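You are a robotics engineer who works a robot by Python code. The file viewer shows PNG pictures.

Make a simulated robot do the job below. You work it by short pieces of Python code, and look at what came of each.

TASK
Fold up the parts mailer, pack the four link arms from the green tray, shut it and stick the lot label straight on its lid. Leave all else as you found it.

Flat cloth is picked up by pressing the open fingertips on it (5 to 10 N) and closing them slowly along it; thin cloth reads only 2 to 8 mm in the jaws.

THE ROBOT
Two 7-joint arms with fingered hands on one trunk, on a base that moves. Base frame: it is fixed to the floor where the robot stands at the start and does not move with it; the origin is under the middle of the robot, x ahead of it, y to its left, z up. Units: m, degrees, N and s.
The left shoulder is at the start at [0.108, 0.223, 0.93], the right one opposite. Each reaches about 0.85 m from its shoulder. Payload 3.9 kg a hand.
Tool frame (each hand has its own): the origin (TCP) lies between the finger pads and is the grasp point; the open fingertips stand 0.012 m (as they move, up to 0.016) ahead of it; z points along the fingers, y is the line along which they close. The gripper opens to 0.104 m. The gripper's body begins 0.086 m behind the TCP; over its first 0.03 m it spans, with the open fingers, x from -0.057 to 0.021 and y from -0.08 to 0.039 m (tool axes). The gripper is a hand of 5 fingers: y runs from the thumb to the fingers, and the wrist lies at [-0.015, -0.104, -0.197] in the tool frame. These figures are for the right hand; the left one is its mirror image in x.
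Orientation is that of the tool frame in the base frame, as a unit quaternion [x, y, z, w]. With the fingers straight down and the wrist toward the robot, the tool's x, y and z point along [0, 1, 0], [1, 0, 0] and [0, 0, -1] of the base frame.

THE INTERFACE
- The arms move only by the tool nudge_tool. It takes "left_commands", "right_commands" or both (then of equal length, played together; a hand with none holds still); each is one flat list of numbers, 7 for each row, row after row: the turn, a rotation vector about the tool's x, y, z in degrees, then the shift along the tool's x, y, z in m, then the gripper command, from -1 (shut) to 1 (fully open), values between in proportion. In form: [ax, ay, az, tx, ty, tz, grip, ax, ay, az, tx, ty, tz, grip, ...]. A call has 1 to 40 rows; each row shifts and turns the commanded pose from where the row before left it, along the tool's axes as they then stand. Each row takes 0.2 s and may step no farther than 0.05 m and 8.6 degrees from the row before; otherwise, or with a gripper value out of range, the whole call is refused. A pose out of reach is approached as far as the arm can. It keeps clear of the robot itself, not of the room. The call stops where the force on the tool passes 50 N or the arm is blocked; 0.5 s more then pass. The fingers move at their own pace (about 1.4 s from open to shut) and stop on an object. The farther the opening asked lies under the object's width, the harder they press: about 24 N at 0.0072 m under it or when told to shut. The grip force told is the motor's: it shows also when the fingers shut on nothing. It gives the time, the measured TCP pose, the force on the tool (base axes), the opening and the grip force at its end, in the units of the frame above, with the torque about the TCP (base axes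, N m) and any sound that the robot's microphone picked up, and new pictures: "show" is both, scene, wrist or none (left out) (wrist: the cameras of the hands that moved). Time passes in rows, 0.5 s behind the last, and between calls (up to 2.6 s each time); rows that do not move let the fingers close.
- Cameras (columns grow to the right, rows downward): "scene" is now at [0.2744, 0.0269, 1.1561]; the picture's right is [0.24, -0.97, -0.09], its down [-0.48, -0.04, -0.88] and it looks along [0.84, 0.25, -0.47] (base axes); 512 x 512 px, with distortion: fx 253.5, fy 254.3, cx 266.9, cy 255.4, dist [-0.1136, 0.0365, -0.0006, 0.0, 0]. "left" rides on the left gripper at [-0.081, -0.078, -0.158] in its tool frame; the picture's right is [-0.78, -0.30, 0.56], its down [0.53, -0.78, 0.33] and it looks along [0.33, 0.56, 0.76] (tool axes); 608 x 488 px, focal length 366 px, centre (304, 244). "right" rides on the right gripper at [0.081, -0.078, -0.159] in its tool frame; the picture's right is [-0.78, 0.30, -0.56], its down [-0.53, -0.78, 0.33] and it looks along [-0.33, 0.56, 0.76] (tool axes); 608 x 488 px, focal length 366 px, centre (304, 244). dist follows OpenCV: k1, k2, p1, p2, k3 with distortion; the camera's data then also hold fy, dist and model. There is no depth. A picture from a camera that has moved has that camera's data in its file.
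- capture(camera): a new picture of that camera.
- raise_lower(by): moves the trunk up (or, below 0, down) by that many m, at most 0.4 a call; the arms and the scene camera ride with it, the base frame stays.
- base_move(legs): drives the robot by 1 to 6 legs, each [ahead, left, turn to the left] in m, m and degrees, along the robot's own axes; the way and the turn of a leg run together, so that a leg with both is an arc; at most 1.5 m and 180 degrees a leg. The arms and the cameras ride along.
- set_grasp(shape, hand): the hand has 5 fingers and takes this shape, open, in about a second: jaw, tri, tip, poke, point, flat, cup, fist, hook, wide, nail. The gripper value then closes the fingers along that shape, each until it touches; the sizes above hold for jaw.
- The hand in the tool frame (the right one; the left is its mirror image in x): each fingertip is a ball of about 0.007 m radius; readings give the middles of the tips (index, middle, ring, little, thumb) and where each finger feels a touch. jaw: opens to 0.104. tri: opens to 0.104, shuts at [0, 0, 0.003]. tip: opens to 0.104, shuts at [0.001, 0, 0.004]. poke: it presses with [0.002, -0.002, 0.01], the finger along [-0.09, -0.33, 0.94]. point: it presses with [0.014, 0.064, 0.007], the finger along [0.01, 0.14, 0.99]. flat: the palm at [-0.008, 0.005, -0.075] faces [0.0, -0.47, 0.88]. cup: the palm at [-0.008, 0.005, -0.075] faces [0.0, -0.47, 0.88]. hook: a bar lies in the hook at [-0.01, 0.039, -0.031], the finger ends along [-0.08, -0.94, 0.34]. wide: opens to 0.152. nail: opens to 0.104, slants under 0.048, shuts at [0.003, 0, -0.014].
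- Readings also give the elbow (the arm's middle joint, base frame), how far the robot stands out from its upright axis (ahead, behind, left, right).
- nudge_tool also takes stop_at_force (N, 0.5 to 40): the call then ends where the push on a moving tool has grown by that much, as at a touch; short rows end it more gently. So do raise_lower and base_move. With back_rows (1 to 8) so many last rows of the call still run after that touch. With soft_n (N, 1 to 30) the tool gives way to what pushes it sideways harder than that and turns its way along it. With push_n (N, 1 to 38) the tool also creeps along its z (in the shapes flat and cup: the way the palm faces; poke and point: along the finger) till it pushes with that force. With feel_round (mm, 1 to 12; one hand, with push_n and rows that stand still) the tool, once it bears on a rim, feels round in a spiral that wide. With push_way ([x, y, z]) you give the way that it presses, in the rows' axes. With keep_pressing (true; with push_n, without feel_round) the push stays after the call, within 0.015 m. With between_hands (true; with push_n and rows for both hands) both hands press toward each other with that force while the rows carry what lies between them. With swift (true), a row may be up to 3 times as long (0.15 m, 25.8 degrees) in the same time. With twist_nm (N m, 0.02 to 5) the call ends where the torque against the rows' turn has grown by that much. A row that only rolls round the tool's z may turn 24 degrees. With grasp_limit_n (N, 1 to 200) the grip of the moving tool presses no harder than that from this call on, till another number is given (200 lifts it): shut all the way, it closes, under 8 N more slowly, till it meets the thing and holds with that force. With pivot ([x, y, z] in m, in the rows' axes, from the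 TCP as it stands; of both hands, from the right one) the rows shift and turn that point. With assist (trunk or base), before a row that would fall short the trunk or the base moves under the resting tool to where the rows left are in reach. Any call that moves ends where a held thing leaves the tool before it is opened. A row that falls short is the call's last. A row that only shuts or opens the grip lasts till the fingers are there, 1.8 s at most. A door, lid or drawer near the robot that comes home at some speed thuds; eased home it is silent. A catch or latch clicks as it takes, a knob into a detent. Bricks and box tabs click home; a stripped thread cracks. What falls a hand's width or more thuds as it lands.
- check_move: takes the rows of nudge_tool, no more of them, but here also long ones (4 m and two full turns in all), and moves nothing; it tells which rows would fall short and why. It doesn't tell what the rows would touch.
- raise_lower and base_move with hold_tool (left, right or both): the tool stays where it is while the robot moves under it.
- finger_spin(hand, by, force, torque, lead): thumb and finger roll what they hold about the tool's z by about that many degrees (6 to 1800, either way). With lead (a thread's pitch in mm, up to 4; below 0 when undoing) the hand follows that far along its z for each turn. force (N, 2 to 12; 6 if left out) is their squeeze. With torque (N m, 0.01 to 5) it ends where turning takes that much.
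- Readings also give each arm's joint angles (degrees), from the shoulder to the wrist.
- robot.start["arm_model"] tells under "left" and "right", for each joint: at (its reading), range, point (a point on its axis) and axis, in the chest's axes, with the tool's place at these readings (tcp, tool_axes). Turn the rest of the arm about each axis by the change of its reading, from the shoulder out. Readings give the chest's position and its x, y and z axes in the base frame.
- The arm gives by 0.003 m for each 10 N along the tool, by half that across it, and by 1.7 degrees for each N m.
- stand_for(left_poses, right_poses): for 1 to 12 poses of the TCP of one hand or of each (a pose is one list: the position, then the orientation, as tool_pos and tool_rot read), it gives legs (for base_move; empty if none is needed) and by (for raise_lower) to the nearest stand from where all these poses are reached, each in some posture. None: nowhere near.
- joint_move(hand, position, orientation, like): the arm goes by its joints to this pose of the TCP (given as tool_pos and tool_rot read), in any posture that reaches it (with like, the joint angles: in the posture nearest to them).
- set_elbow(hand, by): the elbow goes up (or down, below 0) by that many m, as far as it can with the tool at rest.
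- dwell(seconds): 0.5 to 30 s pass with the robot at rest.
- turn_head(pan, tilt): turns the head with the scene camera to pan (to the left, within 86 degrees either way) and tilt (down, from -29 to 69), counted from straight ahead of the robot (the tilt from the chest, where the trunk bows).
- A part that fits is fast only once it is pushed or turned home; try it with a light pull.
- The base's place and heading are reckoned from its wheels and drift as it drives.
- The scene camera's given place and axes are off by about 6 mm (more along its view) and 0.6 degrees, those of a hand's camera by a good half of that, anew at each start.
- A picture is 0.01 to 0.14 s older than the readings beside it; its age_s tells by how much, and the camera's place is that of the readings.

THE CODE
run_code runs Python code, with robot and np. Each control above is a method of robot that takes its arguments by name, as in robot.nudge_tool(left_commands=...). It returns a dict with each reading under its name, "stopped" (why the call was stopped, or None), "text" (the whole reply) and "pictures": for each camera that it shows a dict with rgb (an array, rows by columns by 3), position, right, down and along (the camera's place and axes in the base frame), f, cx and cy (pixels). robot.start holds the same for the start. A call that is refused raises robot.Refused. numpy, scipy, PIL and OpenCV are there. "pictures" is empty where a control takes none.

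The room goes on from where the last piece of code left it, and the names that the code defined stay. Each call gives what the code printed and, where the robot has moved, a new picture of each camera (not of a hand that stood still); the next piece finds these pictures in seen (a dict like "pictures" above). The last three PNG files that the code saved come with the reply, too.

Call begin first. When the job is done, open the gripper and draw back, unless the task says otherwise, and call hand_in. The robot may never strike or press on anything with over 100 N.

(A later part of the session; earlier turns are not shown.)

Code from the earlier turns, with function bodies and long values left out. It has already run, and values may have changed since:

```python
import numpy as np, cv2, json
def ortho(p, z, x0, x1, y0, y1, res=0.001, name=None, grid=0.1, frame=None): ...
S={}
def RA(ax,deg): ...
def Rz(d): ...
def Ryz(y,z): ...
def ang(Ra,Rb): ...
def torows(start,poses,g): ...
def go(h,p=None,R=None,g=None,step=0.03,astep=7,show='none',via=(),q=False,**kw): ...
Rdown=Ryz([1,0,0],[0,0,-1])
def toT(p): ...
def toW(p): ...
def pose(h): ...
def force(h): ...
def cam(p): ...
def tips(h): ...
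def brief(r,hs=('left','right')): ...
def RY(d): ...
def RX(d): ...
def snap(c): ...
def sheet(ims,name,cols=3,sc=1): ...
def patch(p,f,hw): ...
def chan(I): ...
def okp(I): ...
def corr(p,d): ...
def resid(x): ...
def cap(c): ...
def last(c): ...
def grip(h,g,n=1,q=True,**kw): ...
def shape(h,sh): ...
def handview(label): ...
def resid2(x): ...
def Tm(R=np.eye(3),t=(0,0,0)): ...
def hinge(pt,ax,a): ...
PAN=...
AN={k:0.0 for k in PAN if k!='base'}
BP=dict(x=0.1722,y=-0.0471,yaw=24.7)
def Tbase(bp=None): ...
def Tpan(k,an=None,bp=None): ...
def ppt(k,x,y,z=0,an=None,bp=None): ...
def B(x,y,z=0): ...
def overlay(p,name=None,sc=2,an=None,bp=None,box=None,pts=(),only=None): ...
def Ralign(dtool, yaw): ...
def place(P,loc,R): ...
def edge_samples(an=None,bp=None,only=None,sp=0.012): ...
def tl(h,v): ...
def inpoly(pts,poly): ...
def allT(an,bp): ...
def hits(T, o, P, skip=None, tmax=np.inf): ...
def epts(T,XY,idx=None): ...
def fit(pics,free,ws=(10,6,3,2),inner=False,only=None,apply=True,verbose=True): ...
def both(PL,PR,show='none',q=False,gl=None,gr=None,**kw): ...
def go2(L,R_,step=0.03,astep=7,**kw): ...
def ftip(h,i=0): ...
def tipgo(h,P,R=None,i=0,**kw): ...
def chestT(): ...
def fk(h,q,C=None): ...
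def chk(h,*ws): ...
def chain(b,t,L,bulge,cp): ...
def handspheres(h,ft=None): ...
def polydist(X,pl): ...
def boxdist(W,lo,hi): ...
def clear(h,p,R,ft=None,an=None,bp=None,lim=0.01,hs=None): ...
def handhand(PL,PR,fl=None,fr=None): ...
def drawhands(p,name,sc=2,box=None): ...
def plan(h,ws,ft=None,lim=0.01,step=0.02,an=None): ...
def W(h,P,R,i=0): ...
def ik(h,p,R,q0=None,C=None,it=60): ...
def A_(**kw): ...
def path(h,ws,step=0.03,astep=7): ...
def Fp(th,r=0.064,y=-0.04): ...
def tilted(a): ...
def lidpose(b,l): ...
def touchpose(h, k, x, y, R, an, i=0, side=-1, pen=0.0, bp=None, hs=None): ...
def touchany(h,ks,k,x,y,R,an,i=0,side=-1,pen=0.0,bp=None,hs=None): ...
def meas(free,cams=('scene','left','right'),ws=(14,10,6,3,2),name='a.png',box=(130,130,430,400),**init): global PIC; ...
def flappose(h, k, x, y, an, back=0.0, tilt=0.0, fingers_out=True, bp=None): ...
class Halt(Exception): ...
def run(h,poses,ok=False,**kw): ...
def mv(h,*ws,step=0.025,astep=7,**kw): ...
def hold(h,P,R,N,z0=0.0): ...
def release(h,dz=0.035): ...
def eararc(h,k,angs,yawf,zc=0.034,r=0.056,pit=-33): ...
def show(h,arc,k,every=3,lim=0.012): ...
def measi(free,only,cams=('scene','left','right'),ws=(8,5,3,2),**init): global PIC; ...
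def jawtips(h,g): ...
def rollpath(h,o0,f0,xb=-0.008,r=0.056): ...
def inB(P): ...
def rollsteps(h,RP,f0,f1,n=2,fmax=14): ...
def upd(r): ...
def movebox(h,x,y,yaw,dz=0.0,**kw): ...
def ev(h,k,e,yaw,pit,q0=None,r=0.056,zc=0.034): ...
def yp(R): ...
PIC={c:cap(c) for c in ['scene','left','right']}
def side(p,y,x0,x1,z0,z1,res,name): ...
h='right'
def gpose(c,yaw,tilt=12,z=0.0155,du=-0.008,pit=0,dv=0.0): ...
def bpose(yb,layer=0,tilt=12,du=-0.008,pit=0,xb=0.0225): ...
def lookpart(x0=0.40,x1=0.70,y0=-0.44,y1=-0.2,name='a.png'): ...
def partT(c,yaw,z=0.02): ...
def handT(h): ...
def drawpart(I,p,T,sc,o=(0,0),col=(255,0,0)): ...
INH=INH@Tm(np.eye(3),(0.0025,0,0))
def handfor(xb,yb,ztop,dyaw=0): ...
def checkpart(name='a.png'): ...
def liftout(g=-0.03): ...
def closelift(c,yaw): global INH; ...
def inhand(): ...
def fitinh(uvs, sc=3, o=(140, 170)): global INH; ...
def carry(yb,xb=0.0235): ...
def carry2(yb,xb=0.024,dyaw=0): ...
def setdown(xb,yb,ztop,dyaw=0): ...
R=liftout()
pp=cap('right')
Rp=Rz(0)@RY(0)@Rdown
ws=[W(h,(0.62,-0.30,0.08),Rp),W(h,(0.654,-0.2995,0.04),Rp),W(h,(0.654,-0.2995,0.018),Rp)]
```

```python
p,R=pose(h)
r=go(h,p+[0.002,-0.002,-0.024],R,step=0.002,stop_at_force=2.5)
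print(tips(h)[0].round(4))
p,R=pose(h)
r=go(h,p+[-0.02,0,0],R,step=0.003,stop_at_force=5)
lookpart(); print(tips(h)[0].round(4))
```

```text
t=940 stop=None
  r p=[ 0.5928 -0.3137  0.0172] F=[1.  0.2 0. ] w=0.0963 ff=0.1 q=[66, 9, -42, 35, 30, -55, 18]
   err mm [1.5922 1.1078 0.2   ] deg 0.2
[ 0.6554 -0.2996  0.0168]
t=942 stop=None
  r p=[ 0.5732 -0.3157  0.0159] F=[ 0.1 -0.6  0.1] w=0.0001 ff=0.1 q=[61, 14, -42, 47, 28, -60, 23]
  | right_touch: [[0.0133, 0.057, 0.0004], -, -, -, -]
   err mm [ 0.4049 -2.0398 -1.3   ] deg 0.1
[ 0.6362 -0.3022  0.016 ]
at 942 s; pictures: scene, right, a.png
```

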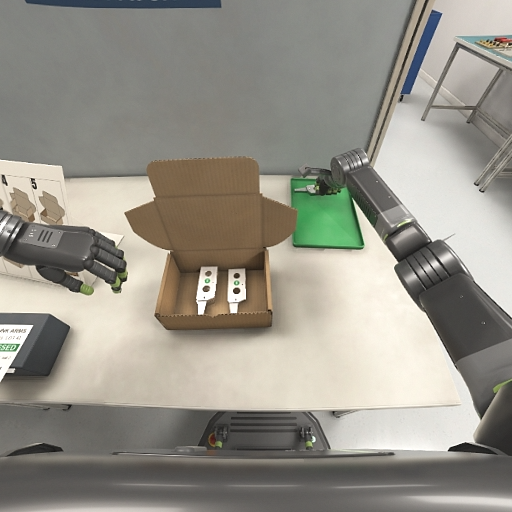

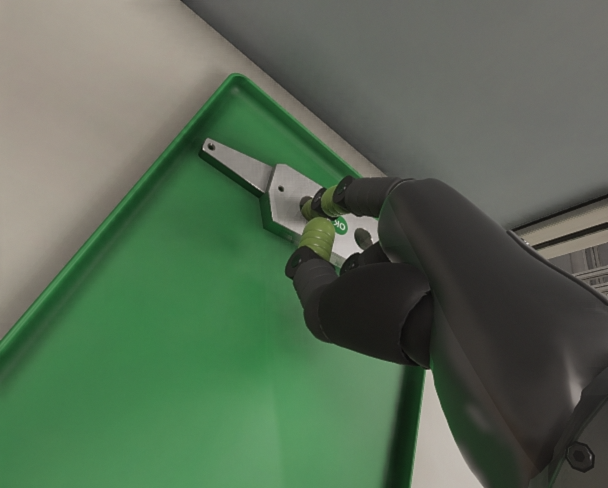

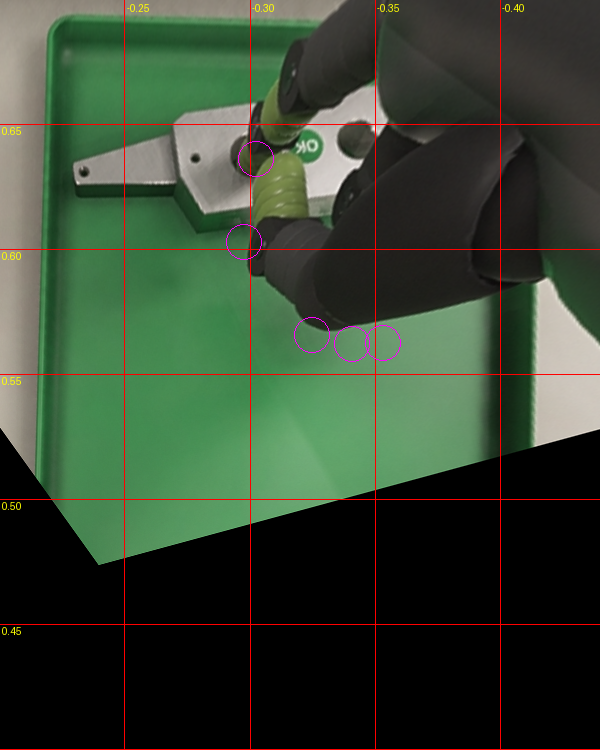

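```python
p,R=pose(h)
r=go(h,p+[-0.075,-0.003,0],R,step=0.004,stop_at_force=5)
p,R=pose(h)
mv(h,(p+[0.001,0,0.03],R),step=0.005,q=True)
mv(h,(np.array([0.50,-0.37,0.10]),Rz(20)@Rdown),q=True)
shape(h,'jaw'); grip(h,-0.03,4)
lookpart();
```

```text
t=946 stop=None
  r p=[ 0.4986 -0.3178  0.0173] F=[-0.5  0.  -1. ] w=0.0001 ff=0.0 q=[50, 24, -43, 76, 27, -71, 33]
  | right_touch: [[0.0117, 0.0574, 0.0005], -, -, -, -]
   err mm [0.4237 0.9667 1.4   ] deg 0.4
at 952 s; pictures: scene, right, a.png
```

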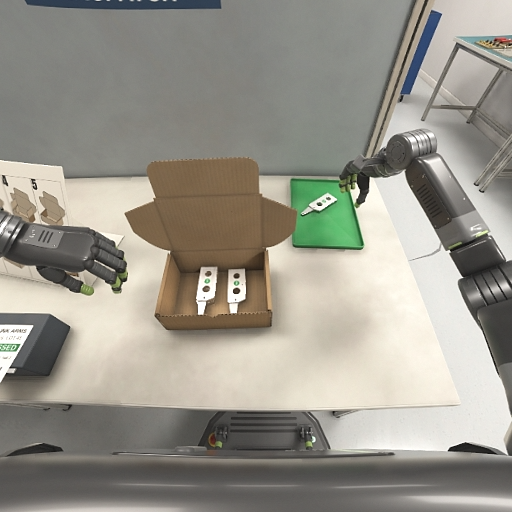

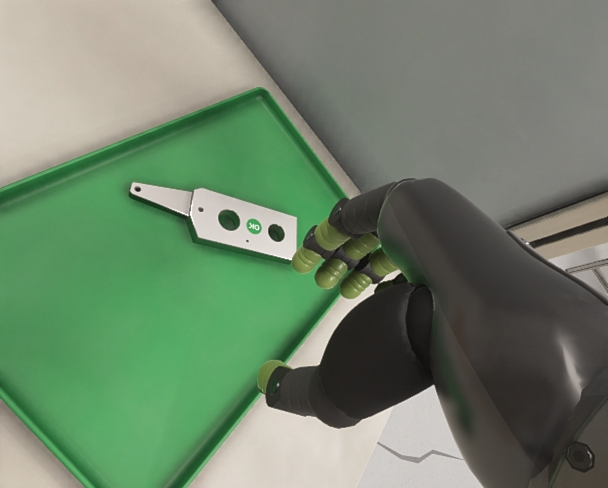

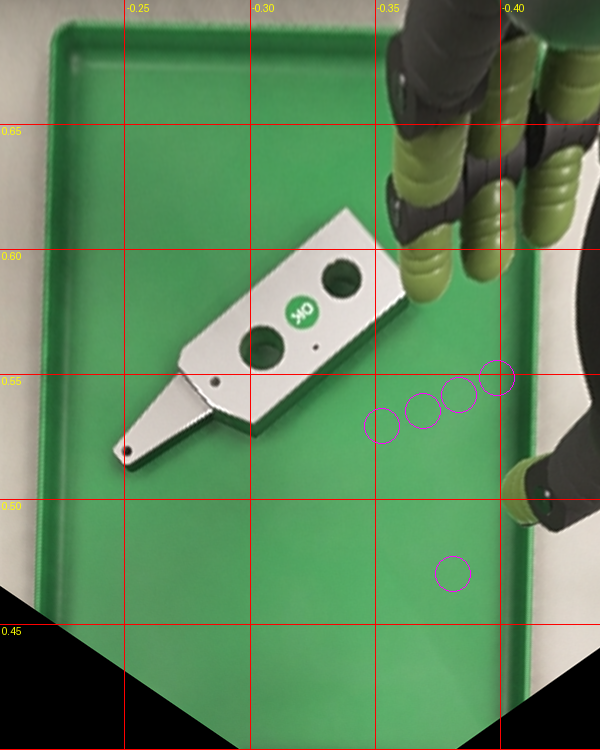

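```python
wD=gpose((0.5717,-0.3169),-47.5,tilt=9,z=0.017,du=-0.008)
ws=[(wD[0]+[-0.01,0,0.06],wD[1]),(wD[0]+[0,0,0.025],wD[1])]
plan(h,ws,lim=0.03); chk(h,*ws,wD)
grip(h,0.05,2)
mv(h,*ws,q=True); go(h,*ws[-1])
lookpart(); print(tips(h).round(4))
```

```text
[ 0.556 -0.311  0.077] [ 66  19 -43  52  55 -64 -28] e0.000 {} ('ring1', 'cam', 414)
[ 0.566 -0.311  0.042] [ 65  16 -43  44  56 -59 -33] e0.000 {'tray': ('ind3', 0)} ('ring1', 'cam', 420)
every row is in reach
t=955 stop=None
  r p=[ 0.5679 -0.3101  0.0416] F=[-0.5 -0.2  0. ] w=0.0544 ff=0.0 q=[65, 16, -42, 44, 56, -59, -34]
   err mm [ 1.5679  0.9282 -0.4   ] deg 0.4
[[ 0.5892 -0.283   0.0369]
 [ 0.6008 -0.2947  0.0399]
 [ 0.6112 -0.3062  0.0462]
 [ 0.6227 -0.3146  0.0602]
 [ 0.5426 -0.3338  0.0381]]
at 955 s; pictures: scene, right, a.png
```

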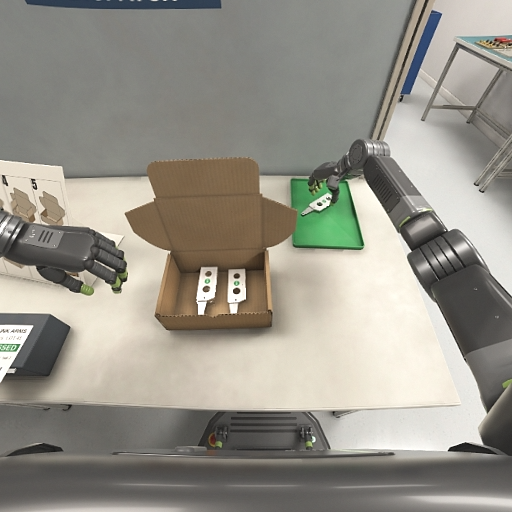

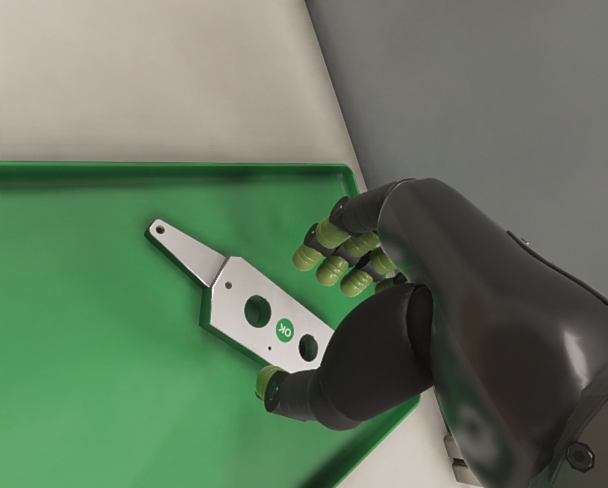

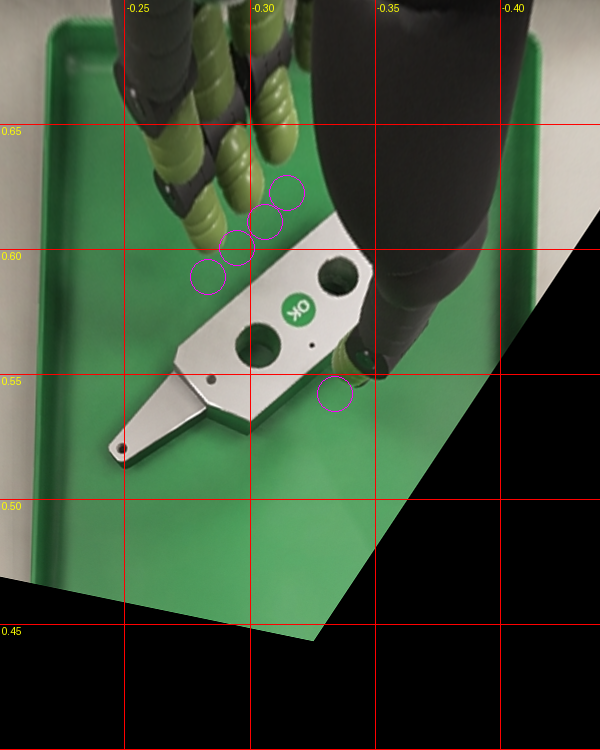

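```python
p,R=pose(h)
r=go(h,[p[0]-0.001,p[1]+0.0005,0.0168],R,step=0.003,stop_at_force=3.5)
if pose(h)[0][2]<0.0205: closelift((0.5725,-0.3155),-50)
```

```text
t=957 stop=None
  r p=[ 0.5678 -0.3113  0.02  ] F=[-0.5 -0.1  0.1] w=0.0544 ff=0.1 q=[63, 16, -42, 42, 56, -56, -36]
   err mm [ 0.9377 -1.715   3.2   ] deg 0.4
t=960 stop=None
  r p=[ 0.5679 -0.3114  0.0201] F=[ 1.1 -0.2 -0.6] w=0.0331 ff=23.5 q=[63, 16, -42, 42, 56, -56, -36]
  | left_mean force: [-0.03, 0.11, -0.32]
  | right_mean force: [0.04, 0.12, 0.09]
  | right_touch: [[0.0071, 0.0217, 0.0044], [-0.0112, 0.0213, 0.0055], [-0.0299, 0.0209, 0.0076], -, [0.0009, -0.0207, 0.0022]]
t=962 stop=None
  r p=[ 0.5673 -0.3097  0.0293] F=[ 0.5  0.6 -0.4] w=0.0324 ff=22.5 q=[64, 16, -42, 43, 56, -58, -34]
  | left_mean force: [-0.29, 0.07, 0.04]
  | right_mean force: [-0.06, -0.06, -0.68]
  | right_touch: [[0.0057, 0.0227, 0.0046], [-0.0111, 0.022, 0.0052], [-0.0307, 0.0205, 0.0079], -, [-0.0002, -0.0203, 0.0027]]
at 962 s; pictures: scene, right, a.png
```

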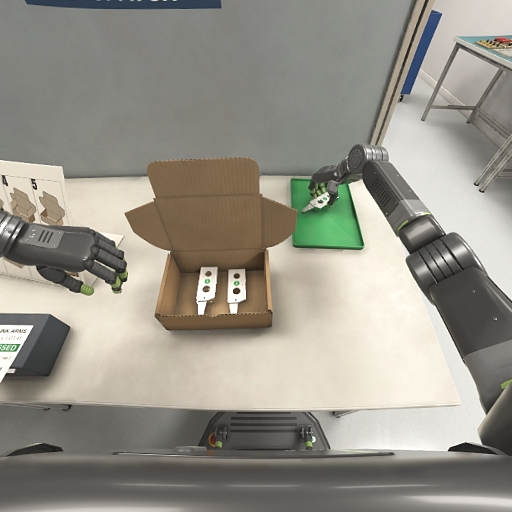

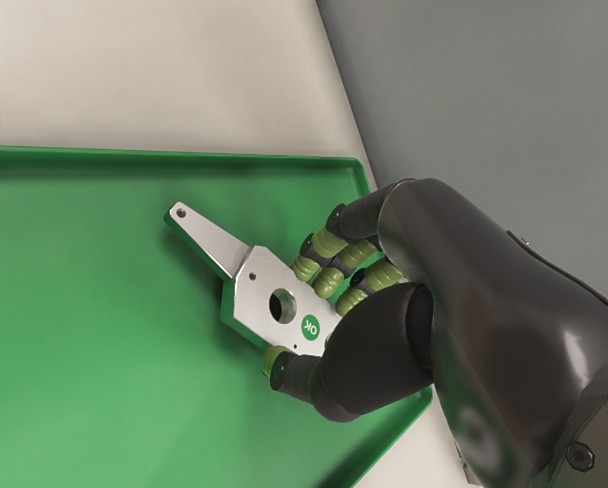

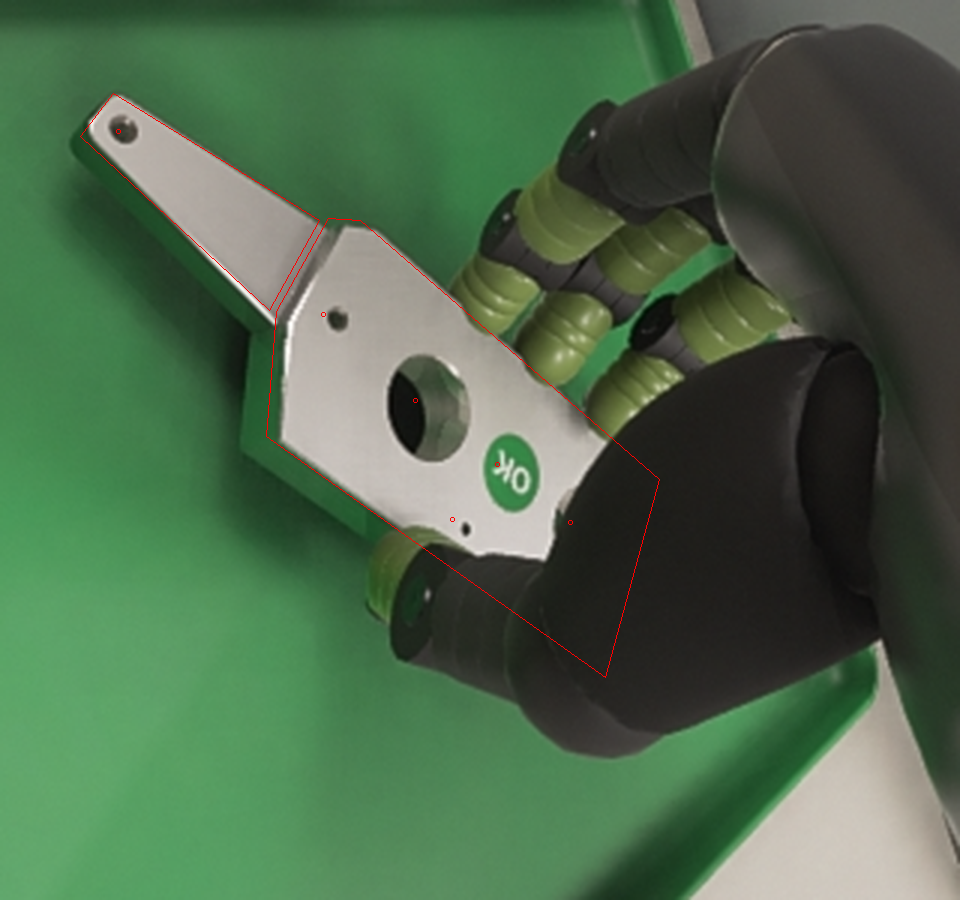

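```python
p,R=pose(h)
go(h,p+[0,0,-0.014],R,step=0.002,stop_at_force=2.5,q=True)
Tp=handT(h)@INH
grip(h,-0.05,4)
p,R=pose(h)
go(h,[p[0],p[1],0.0155],R,step=0.001,stop_at_force=2.5)
closelift(Tp[:3,3]+Tp[:3,0]*0.0015,np.degrees(np.arctan2(Tp[1,0],Tp[0,0])))
```

```text
>> stopped in row 7 (right hand) the force on the tool changed by as much as was asked; the commanded pose now lies on the row's line, as far along as the tool got
  >> stopped in row 4 (right hand) the force on the tool changed by as much as was asked; the commanded pose now lies on the row's line, as far along as the tool got
t=968 stop=stopped in row 4 (right hand): the force on the tool changed by as much as was asked; the commanded pose now lies on the row's line, as far along as the tool got
  r p=[ 0.5662 -0.3105  0.0175] F=[-0.2  0.7  1. ] w=0.0495 ff=0.1 q=[63, 15, -42, 42, 56, -56, -36]
  | right_touch: [[0.0082, 0.0343, 0.0121], -, -, -, -]
  | stopped in row 4 (right hand): the force on the tool changed by as much as was asked; the commanded pose now lies on the row's line, as far along as the tool got
   err mm [-0.7072  0.9746  2.    ] deg 0.1
t=970 stop=None
  r p=[ 0.5663 -0.3105  0.0177] F=[0.1 0.8 1. ] w=0.0331 ff=24.0 q=[63, 15, -42, 42, 56, -56, -36]
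  | left_mean force: [-0.11, 0.09, -0.23]
  | right_mean force: [0.1, 0.43, 0.99]
  | right_touch: [[0.0066, 0.0226, 0.0042], [-0.0115, 0.0206, 0.0039], [-0.0287, 0.0197, 0.0069], -, [0.0014, -0.0194, 0.0036]]
t=972 stop=None
  r p=[ 0.5686 -0.3105  0.0289] F=[ 0.5  0.3 -1.8] w=0.0326 ff=21.4 q=[64, 16, -42, 43, 55, -58, -35]
  | left_mean force: [0.17, 0.15, 0.07]
  | right_mean force: [0.1, -0.26, -0.75]
  | right_touch: [[0.0067, 0.0228, 0.0036], [-0.0114, 0.0206, 0.0037], [-0.0297, 0.02, 0.0076], -, [0.0, -0.0218, 0.003]]
at 972 s; pictures: scene, a.png
```

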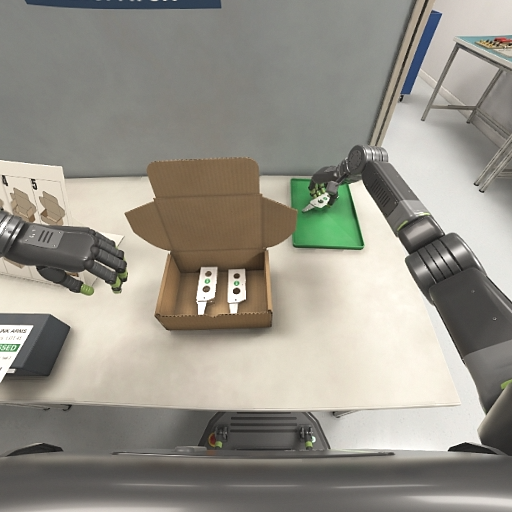

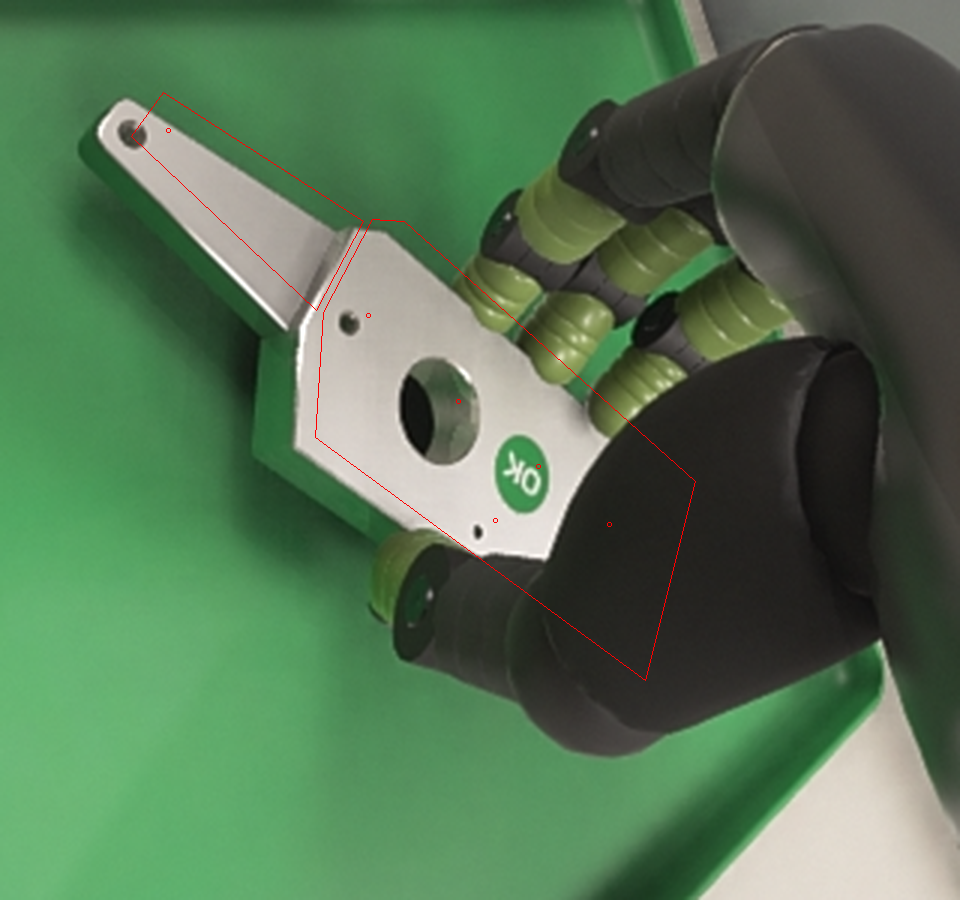

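```python
fitinh({5:(132,134),3:(349,323),2:(439,411),1:(521,474),4:(478,532)})
def carry3(yb,xb=0.024,dyaw=0):
    p,R=pose(h); w=handfor(xb-0.001,yb,0.115,dyaw)
    ws=[(p+[-0.01,0,0.07],R),(np.array([0.46,-0.36,0.12]),Rz(15)@R),(np.array([0.36,-0.36,0.13]),w[1]),(np.array([0.25,-0.31,0.135]),w[1]),(np.array([0.215,-0.20,0.135]),w[1]),(np.array([w[0][0]-0.02,w[0][1]-0.03,0.135]),w[1]),w]
    plan(h,ws,lim=0.02)
    mv(h,*ws,step=0.03,q=True)
    go(h,*handfor(xb,yb,0.075,dyaw),step=0.006,stop_at_force=4)
    checkpart()
carry3(-0.038)
```

```text
[-0.0038 -0.0041  0.9722  0.6195  0.0009] 1.19
[ 0.559 -0.311  0.099] [ 67  19 -41  52  55 -66 -28] e0.000 {'tray': ('ind3', 4)} ('lit1', 'cam', 417)
[ 0.46 -0.36  0.12] [ 56  36 -36  80  69 -77 -36] e0.000 {} ('ring1', 'cam', 460)
[ 0.36 -0.36  0.13] [ 52  43 -33  89  91 -91 -66] e0.000 {} ('ring1', 'ind1', 431)
[ 0.25  -0.31   0.135] [ 41  50 -30 118  91 -85 -47] e0.000 {} ('mid1', 'mid1', 353)
[ 0.215 -0.2    0.135] [ 46  36 -41 126  78 -86 -28] e0.000 {} ('mid1', 'mid1', 240)
[ 0.239 -0.096  0.135] [ 54  18 -51 114  68 -86 -22] e0.000 {} ('mid1', 'ind1', 147)
[ 0.259 -0.066  0.112] [ 53  14 -53 106  64 -82 -26] e0.000 {} ('ring2', 'ind1', 130)
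t=980 stop=None
  r p=[ 0.2626 -0.0654  0.0725] F=[-0.8 -0.1 -0.8] w=0.0328 ff=23.8 q=[50, 15, -56, 105, 62, -78, -28]
  | right_touch: [[0.0063, 0.0219, 0.0038], [-0.0106, 0.0208, 0.0038], [-0.0301, 0.0193, 0.0075], -, [-0.0004, -0.0205, 0.0029]]
   err mm [2.2612 0.1714 0.7837] deg 0.2
at 981 s; pictures: scene, right, a.png
```

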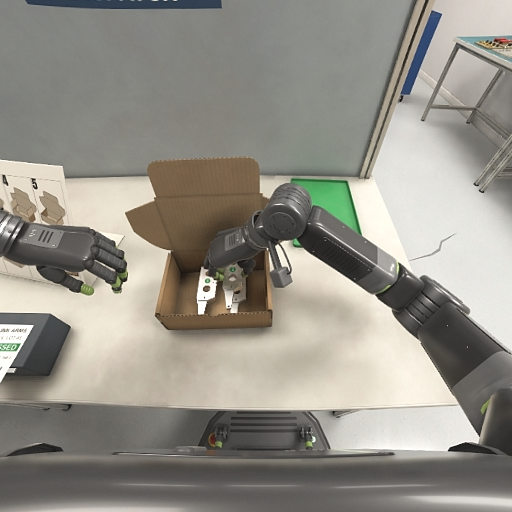

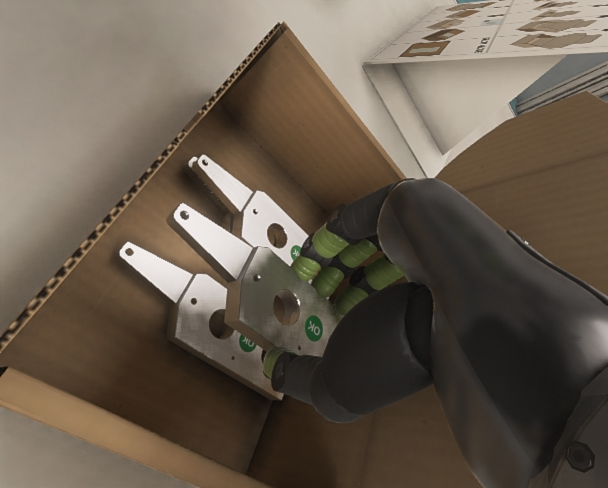

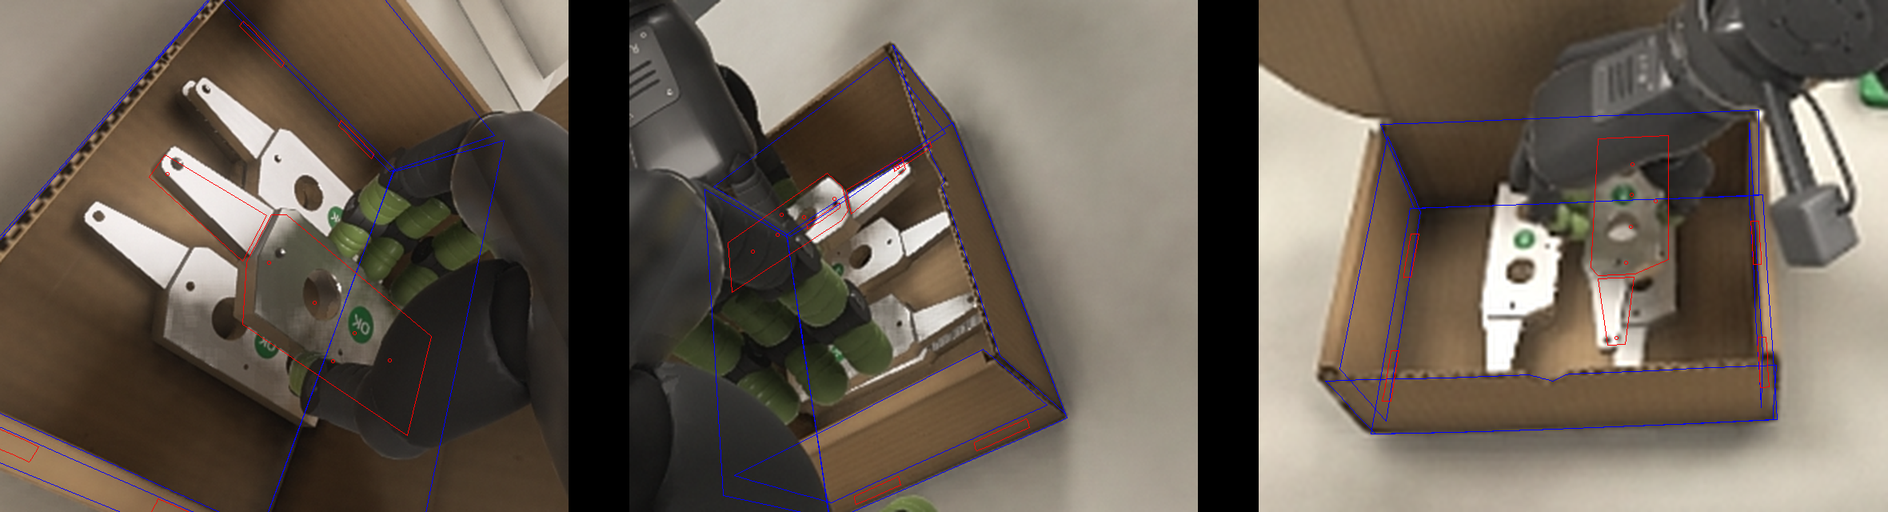

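```python
fitinh({5:(176,162),3:(279,252),2:(322,293),1:(361,324),4:(340,352)},sc=1.4222,o=(60,100))
print(inB((handT(h)@INH)[:3,3]))
go(h,*handfor(0.024,-0.0385,0.06),step=0.005,stop_at_force=4,q=True)
setdown(0.024,-0.0385,0.034)
R=liftout()
pp=cap('right'); ortho(pp,0.031,-0.09,0.09,-0.125,0.125,0.0003,'b.png',grid=0.025,frame=(Tbase()[:3,3],Tbase()[:3,:3]))
mv(h,(np.array([0.19,-0.17,0.15]),R),q=True)
meas(['x','y','yaw','B','F','lid','tuck','dR','dL'],box=(60,120,460,420))
```

```text
[ 0.0002  0.0039 -0.2738  0.2002  0.0015] 1.45
[[ 0.0265 -0.034   0.0742]]
  >> stopped in row 9 (right hand) the force on the tool changed by as much as was asked; the commanded pose now lies on the row's line, as far along as the tool got
t=986 stop=stopped in row 9 (right hand): the force on the tool changed by as much as was asked; the commanded pose now lies on the row's line, as far along as the tool got
  r p=[ 0.2595 -0.0709  0.0285] F=[-0.9 -0.2  0.4] w=0.0326 ff=22.7 q=[46, 17, -58, 103, 60, -73, -32]
  | right_touch: [[0.0047, 0.0213, 0.0035], [-0.0108, 0.0196, 0.0043], [-0.0279, 0.0194, 0.0073], -, [-0.0004, -0.0211, 0.0034]]
  | stopped in row 9 (right hand): the force on the tool changed by as much as was asked; the commanded pose now lies on the row's line, as far along as the tool got
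   err mm [-0.9006 -0.8652  5.2553] deg 0.4
part top at [[ 0.0231 -0.0393  0.0302]]
fit {'x': 0.2393, 'y': -0.0328, 'yaw': 3.3, 'B': 84.8, 'F': 88.3, 'lid': 1.0, 'tuck': -3.0, 'dR': 10.2, 'dL': 0.2} n 498 med 0.49
at 992 s; pictures: scene, right, b.png, a.png
```

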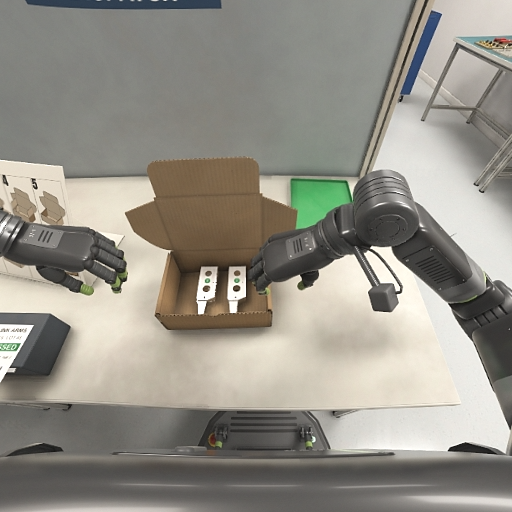

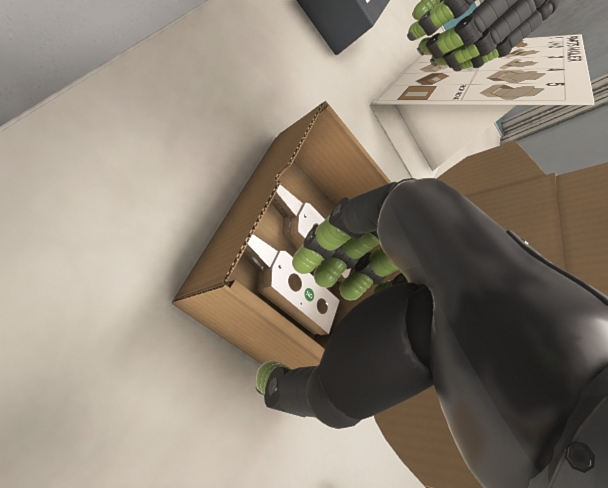

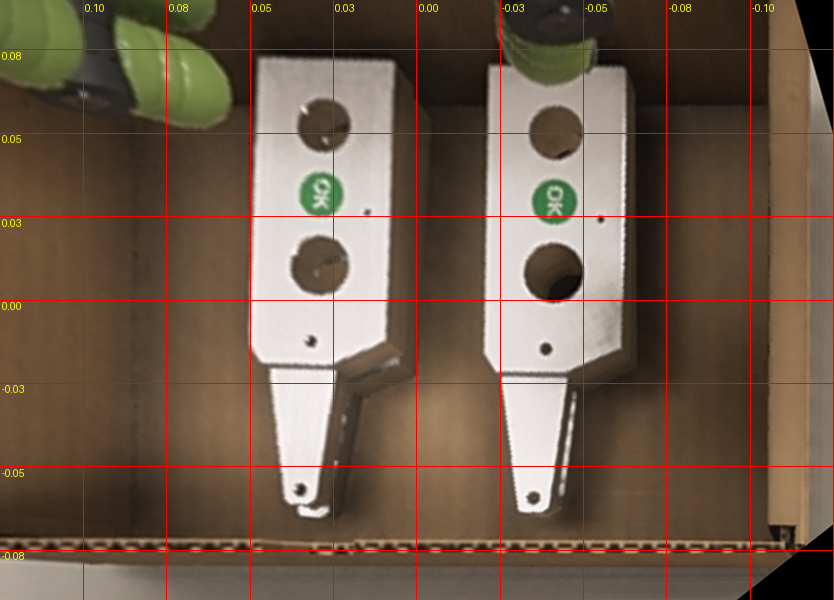

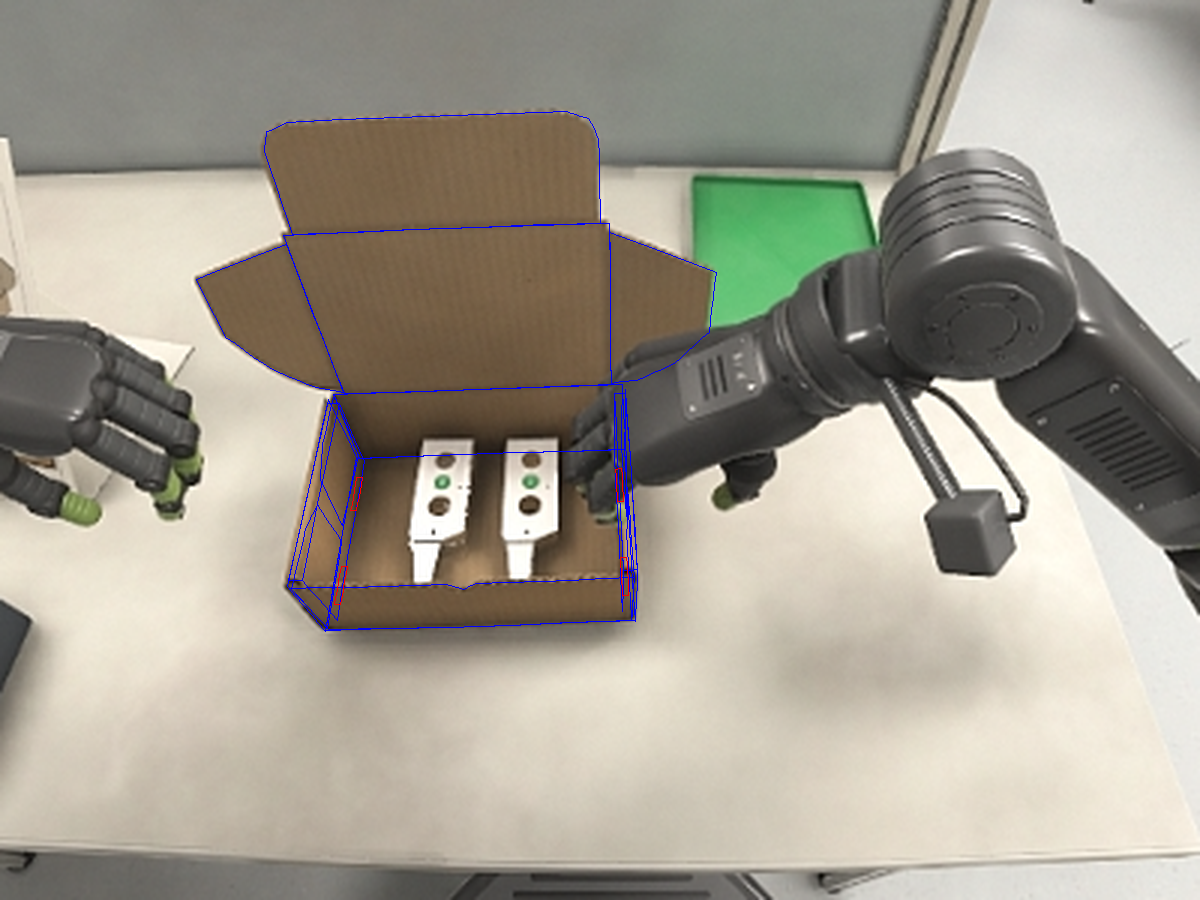

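```python
AN['tuck']=0
mv('right',(np.array([0.16,-0.24,0.17]),Rz(75)@RY(-8)@Rdown),q=True)
r=upd(robot.base_move(legs=[[-0.085,0.10,0]],hold_tool='both')); brief(r)
print(chestT()[:3,3],toT(S['left_elbow']),toT(S['right_elbow']))
meas(['x','y','yaw','B','F','lid','tuck','dR','dL'],box=(100,120,430,400))
def Rhs(h,az,dn=0,roll=0):
    s_=1 if h=='right' else -1; a=np.radians(s_*az+BP['yaw']); d=np.radians(dn)
    z=np.array([np.cos(a)*np.cos(d),np.sin(a)*np.cos(d),-np.sin(d)]); y=s_*np.array([np.sin(a),-np.cos(a),0])
    return RA(z,-s_*roll)@Ryz(y,z)
print(Rhs('right',90).round(2),Rhs('left',90).round(2))
PT={'right':np.array([[0.0145,0.0625,-0.0001],[-0.0096,-0.0068,-0.0578],[-0.0253,-0.0097,-0.0628],[-0.0373,-0.01,-0.0673],[0.0186,0.0304,-0.0262]])}
PT['left']=PT['right']*[-1,1,1]
```

```text
t=996 stop=None
  l p=[0.1575 0.1409 0.1804] F=[-0.7  0.2  0.5] w=0.0383 ff=0.0 q=[52, 55, -36, 117, 100, -80, -29]
  r p=[ 0.1611 -0.2378  0.1694] F=[-0.5 -0.9 -0.3] w=0.0505 ff=0.1 q=[35, 56, -18, 119, 97, -81, -29]
[-0.2408 -0.0381  0.3497] [-0.0469  0.4512  0.2389] [-0.0731 -0.5293  0.2046]
fit {'x': 0.2396, 'y': -0.0304, 'yaw': 3.2, 'B': 84.5, 'F': 88.1, 'lid': 1.6, 'tuck': -1.7, 'dR': 10.3, 'dL': 0.8} n 559 med 0.49
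[[ 0.    1.   -0.06]
 [ 0.    0.06  1.  ]
 [ 1.    0.    0.  ]] [[ 0.    1.    0.06]
 [ 0.    0.06 -1.  ]
 [-1.    0.    0.  ]]
at 996 s; pictures: scene, right, a.png
```

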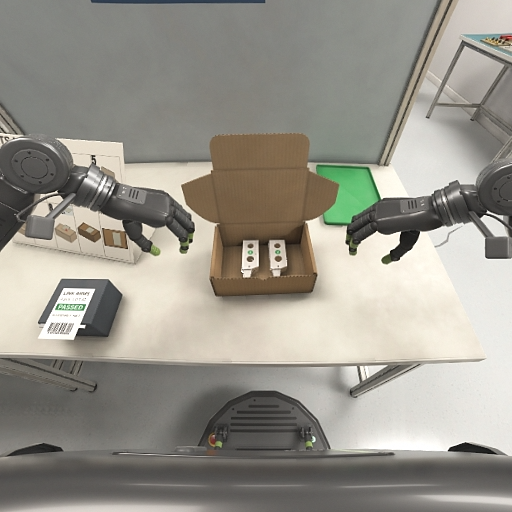

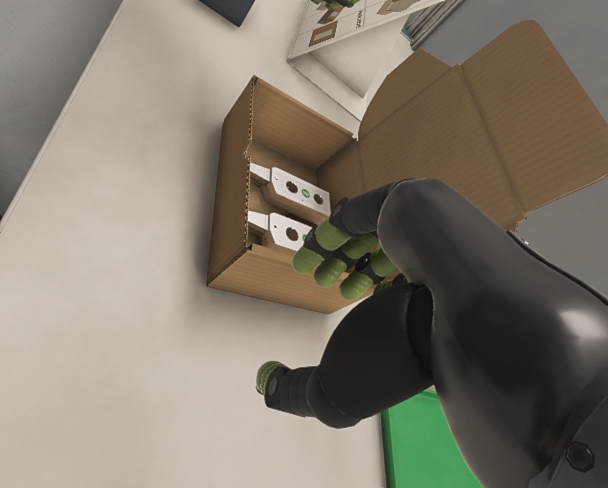

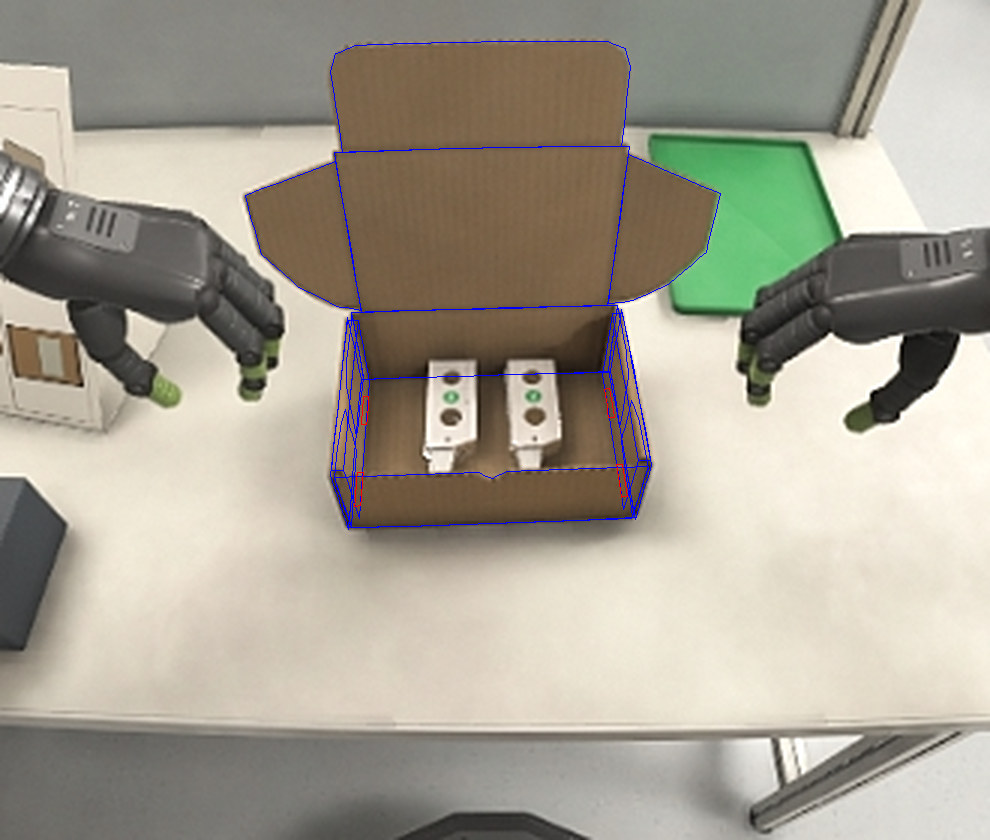

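```python
def holdpose(h,dn=15,xx=0.333,yy=0.074):
    s_=1 if h=='left' else -1
    R=Rhs(h,90,dn); R=RA(Tbase()[:3,1],90-AN['B']-AN['lid'])@R
    return (ppt('tuck',xx,s_*yy,-0.0015),R)
def dustarc(h,angs,azf,dn=15,xx=0.252,r=0.055):
    k='dL' if h=='left' else 'dR'; s_=1 if h=='left' else -1; hs=handspheres(h,PT[h]); out=[]
    for e in angs:
        an=A_(**{k:e}); R=Rhs(h,azf(e),dn)
        Ts=allT(an,BP); n=-Ts[k][:3,2]; C,rr,Nm=hs; base=place(ppt(k,xx,s_*(0.105+r),0,an),PT[h][0],R); Ti=np.linalg.inv(Ts[k])
        for d in np.arange(0.09,-0.01,-0.001):
            if (polydist((base+n*d+C@R.T)@Ti[:3,:3].T+Ti[:3,3],PAN[k][3])-rr).min()<=0: break
        out.append((e,(base+n*d,R),an))
    return out
def showarc(h,arc,ft,every=3,lim=0.02,other=None,fo=None):
    q=None;hs=handspheres(h,ft);o='left' if h=='right' else 'right'; other=other or pose(o)
    for j,(e,w,an) in enumerate(arc):
        q,er,a,pts=ik(h,*w,q)
        if j%every==0 or j==len(arc)-1: print(e,w[0].round(3),q.round().astype(int),round(er,3),'elb',pts[3].round(2),clear(h,*w,an=an,lim=lim,hs=hs),handhand(*((w,other,ft,fo) if h=='left' else (other,w,fo,ft))))
HL=holdpose('left'); ft=jawtips('left',-0.3)
ws=[(np.array([0.20,0.15,0.25]),Rhs('left',85,50,-45)),(HL[0]-HL[1][:,2]*0.09+[0,0,0.02],HL[1]),(HL[0]-HL[1][:,2]*0.05,HL[1]),HL]
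print(ang(pose('left')[1],ws[0][1]),ang(ws[0][1],ws[1][1]))
plan('left',ws,ft,lim=0.025); chk('left',*ws)
DR=dustarc('right',range(-10,136,5),lambda e:95-0.25*max(0,e-20))
showarc('right',DR,PT['right'],other=HL,fo=jawtips('left',-0.9))
```

```text
135.41757159322245 56.18746448522434
[0.2  0.15 0.25] [  67   53  -40  125   73 -103  120] e0.000 {} ('th3', 'ind1', 313)
[0.331 0.136 0.301] [ 47  46 -24  97  93 -51  56] e0.000 {} ('th3', 'mid1', 345)
[0.332 0.097 0.271] [ 45  43 -28  99  87 -47  59] e0.000 {'tuck': ('ind3', 23)} ('th3', 'mid1', 304)
[0.334 0.049 0.258] [ 46  38 -32 100  77 -44  65] e0.000 {'lid': ('ring3', 20), 'tuck': ('ind3', 18), 'dL': ('palm', 20)} ('th3', 'ring1', 259)
every row is in reach
-10 [ 0.359 -0.179  0.158] [ 38  32 -20  76 103 -56  17] 0.0 elb [-0.01 -0.43  0.14] {'dR': ('th2', 0)} ('mid3', 'ind3', 226)
5 [ 0.282 -0.198  0.163] [ 24  41 -15  95 105 -52  23] 0.0 elb [-0.08 -0.47  0.13] {'dR': ('ind3', 0)} ('mid3', 'ind3', 229)
20 [ 0.268 -0.198  0.164] [ 21  43 -14  98 106 -51  24] 0.0 elb [-0.09 -0.48  0.13] {'dR': ('ind3', 0)} ('mid3', 'ind3', 229)
35 [ 0.253 -0.19   0.165] [ 16  45 -13 106 101 -45  30] 0.0 elb [-0.11 -0.49  0.13] {'dR': ('ind3', 0)} ('th3', 'ind3', 226)
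50 [ 0.24  -0.179  0.166] [ 13  47 -14 112  94 -38  39] 0.0 elb [-0.13 -0.5   0.13] {'dR': ('ind3', 0)} ('th3', 'ind3', 220)
65 [ 0.23  -0.164  0.167] [ 10  47 -15 118  81 -33  51] 0.0 elb [-0.14 -0.5   0.13] {'dR': ('ind3', 0)} ('th3', 'ind3', 211)
80 [ 0.222 -0.148  0.167] [  8  44 -15 123  65 -33  64] 0.0 elb [-0.15 -0.49  0.11] {'dR': ('ind3', 0)} ('th3', 'ind3', 200)
95 [ 0.219 -0.13   0.167] [  6  37 -14 127  51 -38  73] 0.0 elb [-0.15 -0.46  0.09] {'dR': ('ind3', 0)} ('th3', 'ind3', 188)
110 [ 0.22  -0.111  0.167] [  5  30 -15 129  39 -42  78] 0.0 elb [-0.16 -0.42  0.06] {'dR': ('ind3', 0)} ('th3', 'ind3', 175)
125 [ 0.224 -0.093  0.167] [  5  22 -16 130  28 -47  80] 0.0 elb [-0.16 -0.38  0.05] {'dR': ('ind3', 0)} ('th3', 'ind3', 162)
135 [ 0.23  -0.082  0.166] [  5  18 -17 130  22 -49  82] 0.0 elb [-0.16 -0.36  0.04] {'dR': ('ind3', 0)} ('th3', 'ind3', 154)
at 996 s; pictures: scene
```

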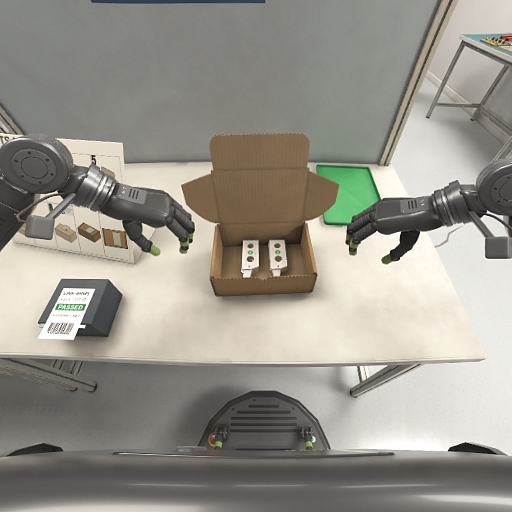

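```python
h='left'
ws=[(np.array([0.22,0.14,0.27]),Rhs('left',85,50,45)),(HL[0]-HL[1][:,2]*0.09+[0,0,0.02],HL[1]),(HL[0]-HL[1][:,2]*0.055,HL[1])]
print(ang(pose('left')[1],ws[0][1]),ang(ws[0][1],ws[1][1]))
plan('left',ws,lim=0.03); chk('left',*ws)
for w in ws:
    mv(h,w,q=True); print(toT(S['left_elbow']).round(3))
go(h,*ws[-1])
meas(['x','y','yaw','B','lid','tuck'],box=(100,100,430,380))
overlay(PIC['left'],'b.png',1.5,pts=list(tips('left'))+[HL[0]])
```

```text
55.11976594101427 57.15036767450845
[0.22 0.14 0.27] [ 40  63 -24 117 101 -48   8] e0.000 {} ('ind3', 'mid1', 315)
[0.331 0.136 0.301] [ 51  51 -32  97  98 -45  55] e0.000 {} ('th3', 'mid1', 345)
[0.332 0.102 0.272] [ 49  48 -36  99  92 -41  58] e0.000 {'tuck': ('ind3', 25), 'dL': ('lit3', 29)} ('th3', 'mid1', 309)
every row is in reach
[-0.094  0.475  0.237]
[-0.038  0.437  0.218]
[-0.028  0.423  0.212]
t=1003 stop=None
  l p=[0.3329 0.1032 0.2715] F=[0.3 0.8 0.2] w=0.0383 ff=0.1 q=[49, 49, -36, 100, 91, -41, 59]
   err mm [ 0.6383  1.2099 -0.7127] deg 0.5
fit {'x': 0.2403, 'y': -0.031, 'yaw': 3.5, 'B': 84.0, 'lid': 1.2, 'tuck': -0.4} n 535 med 0.5
at 1003 s; pictures: scene, left, a.png, b.png
```

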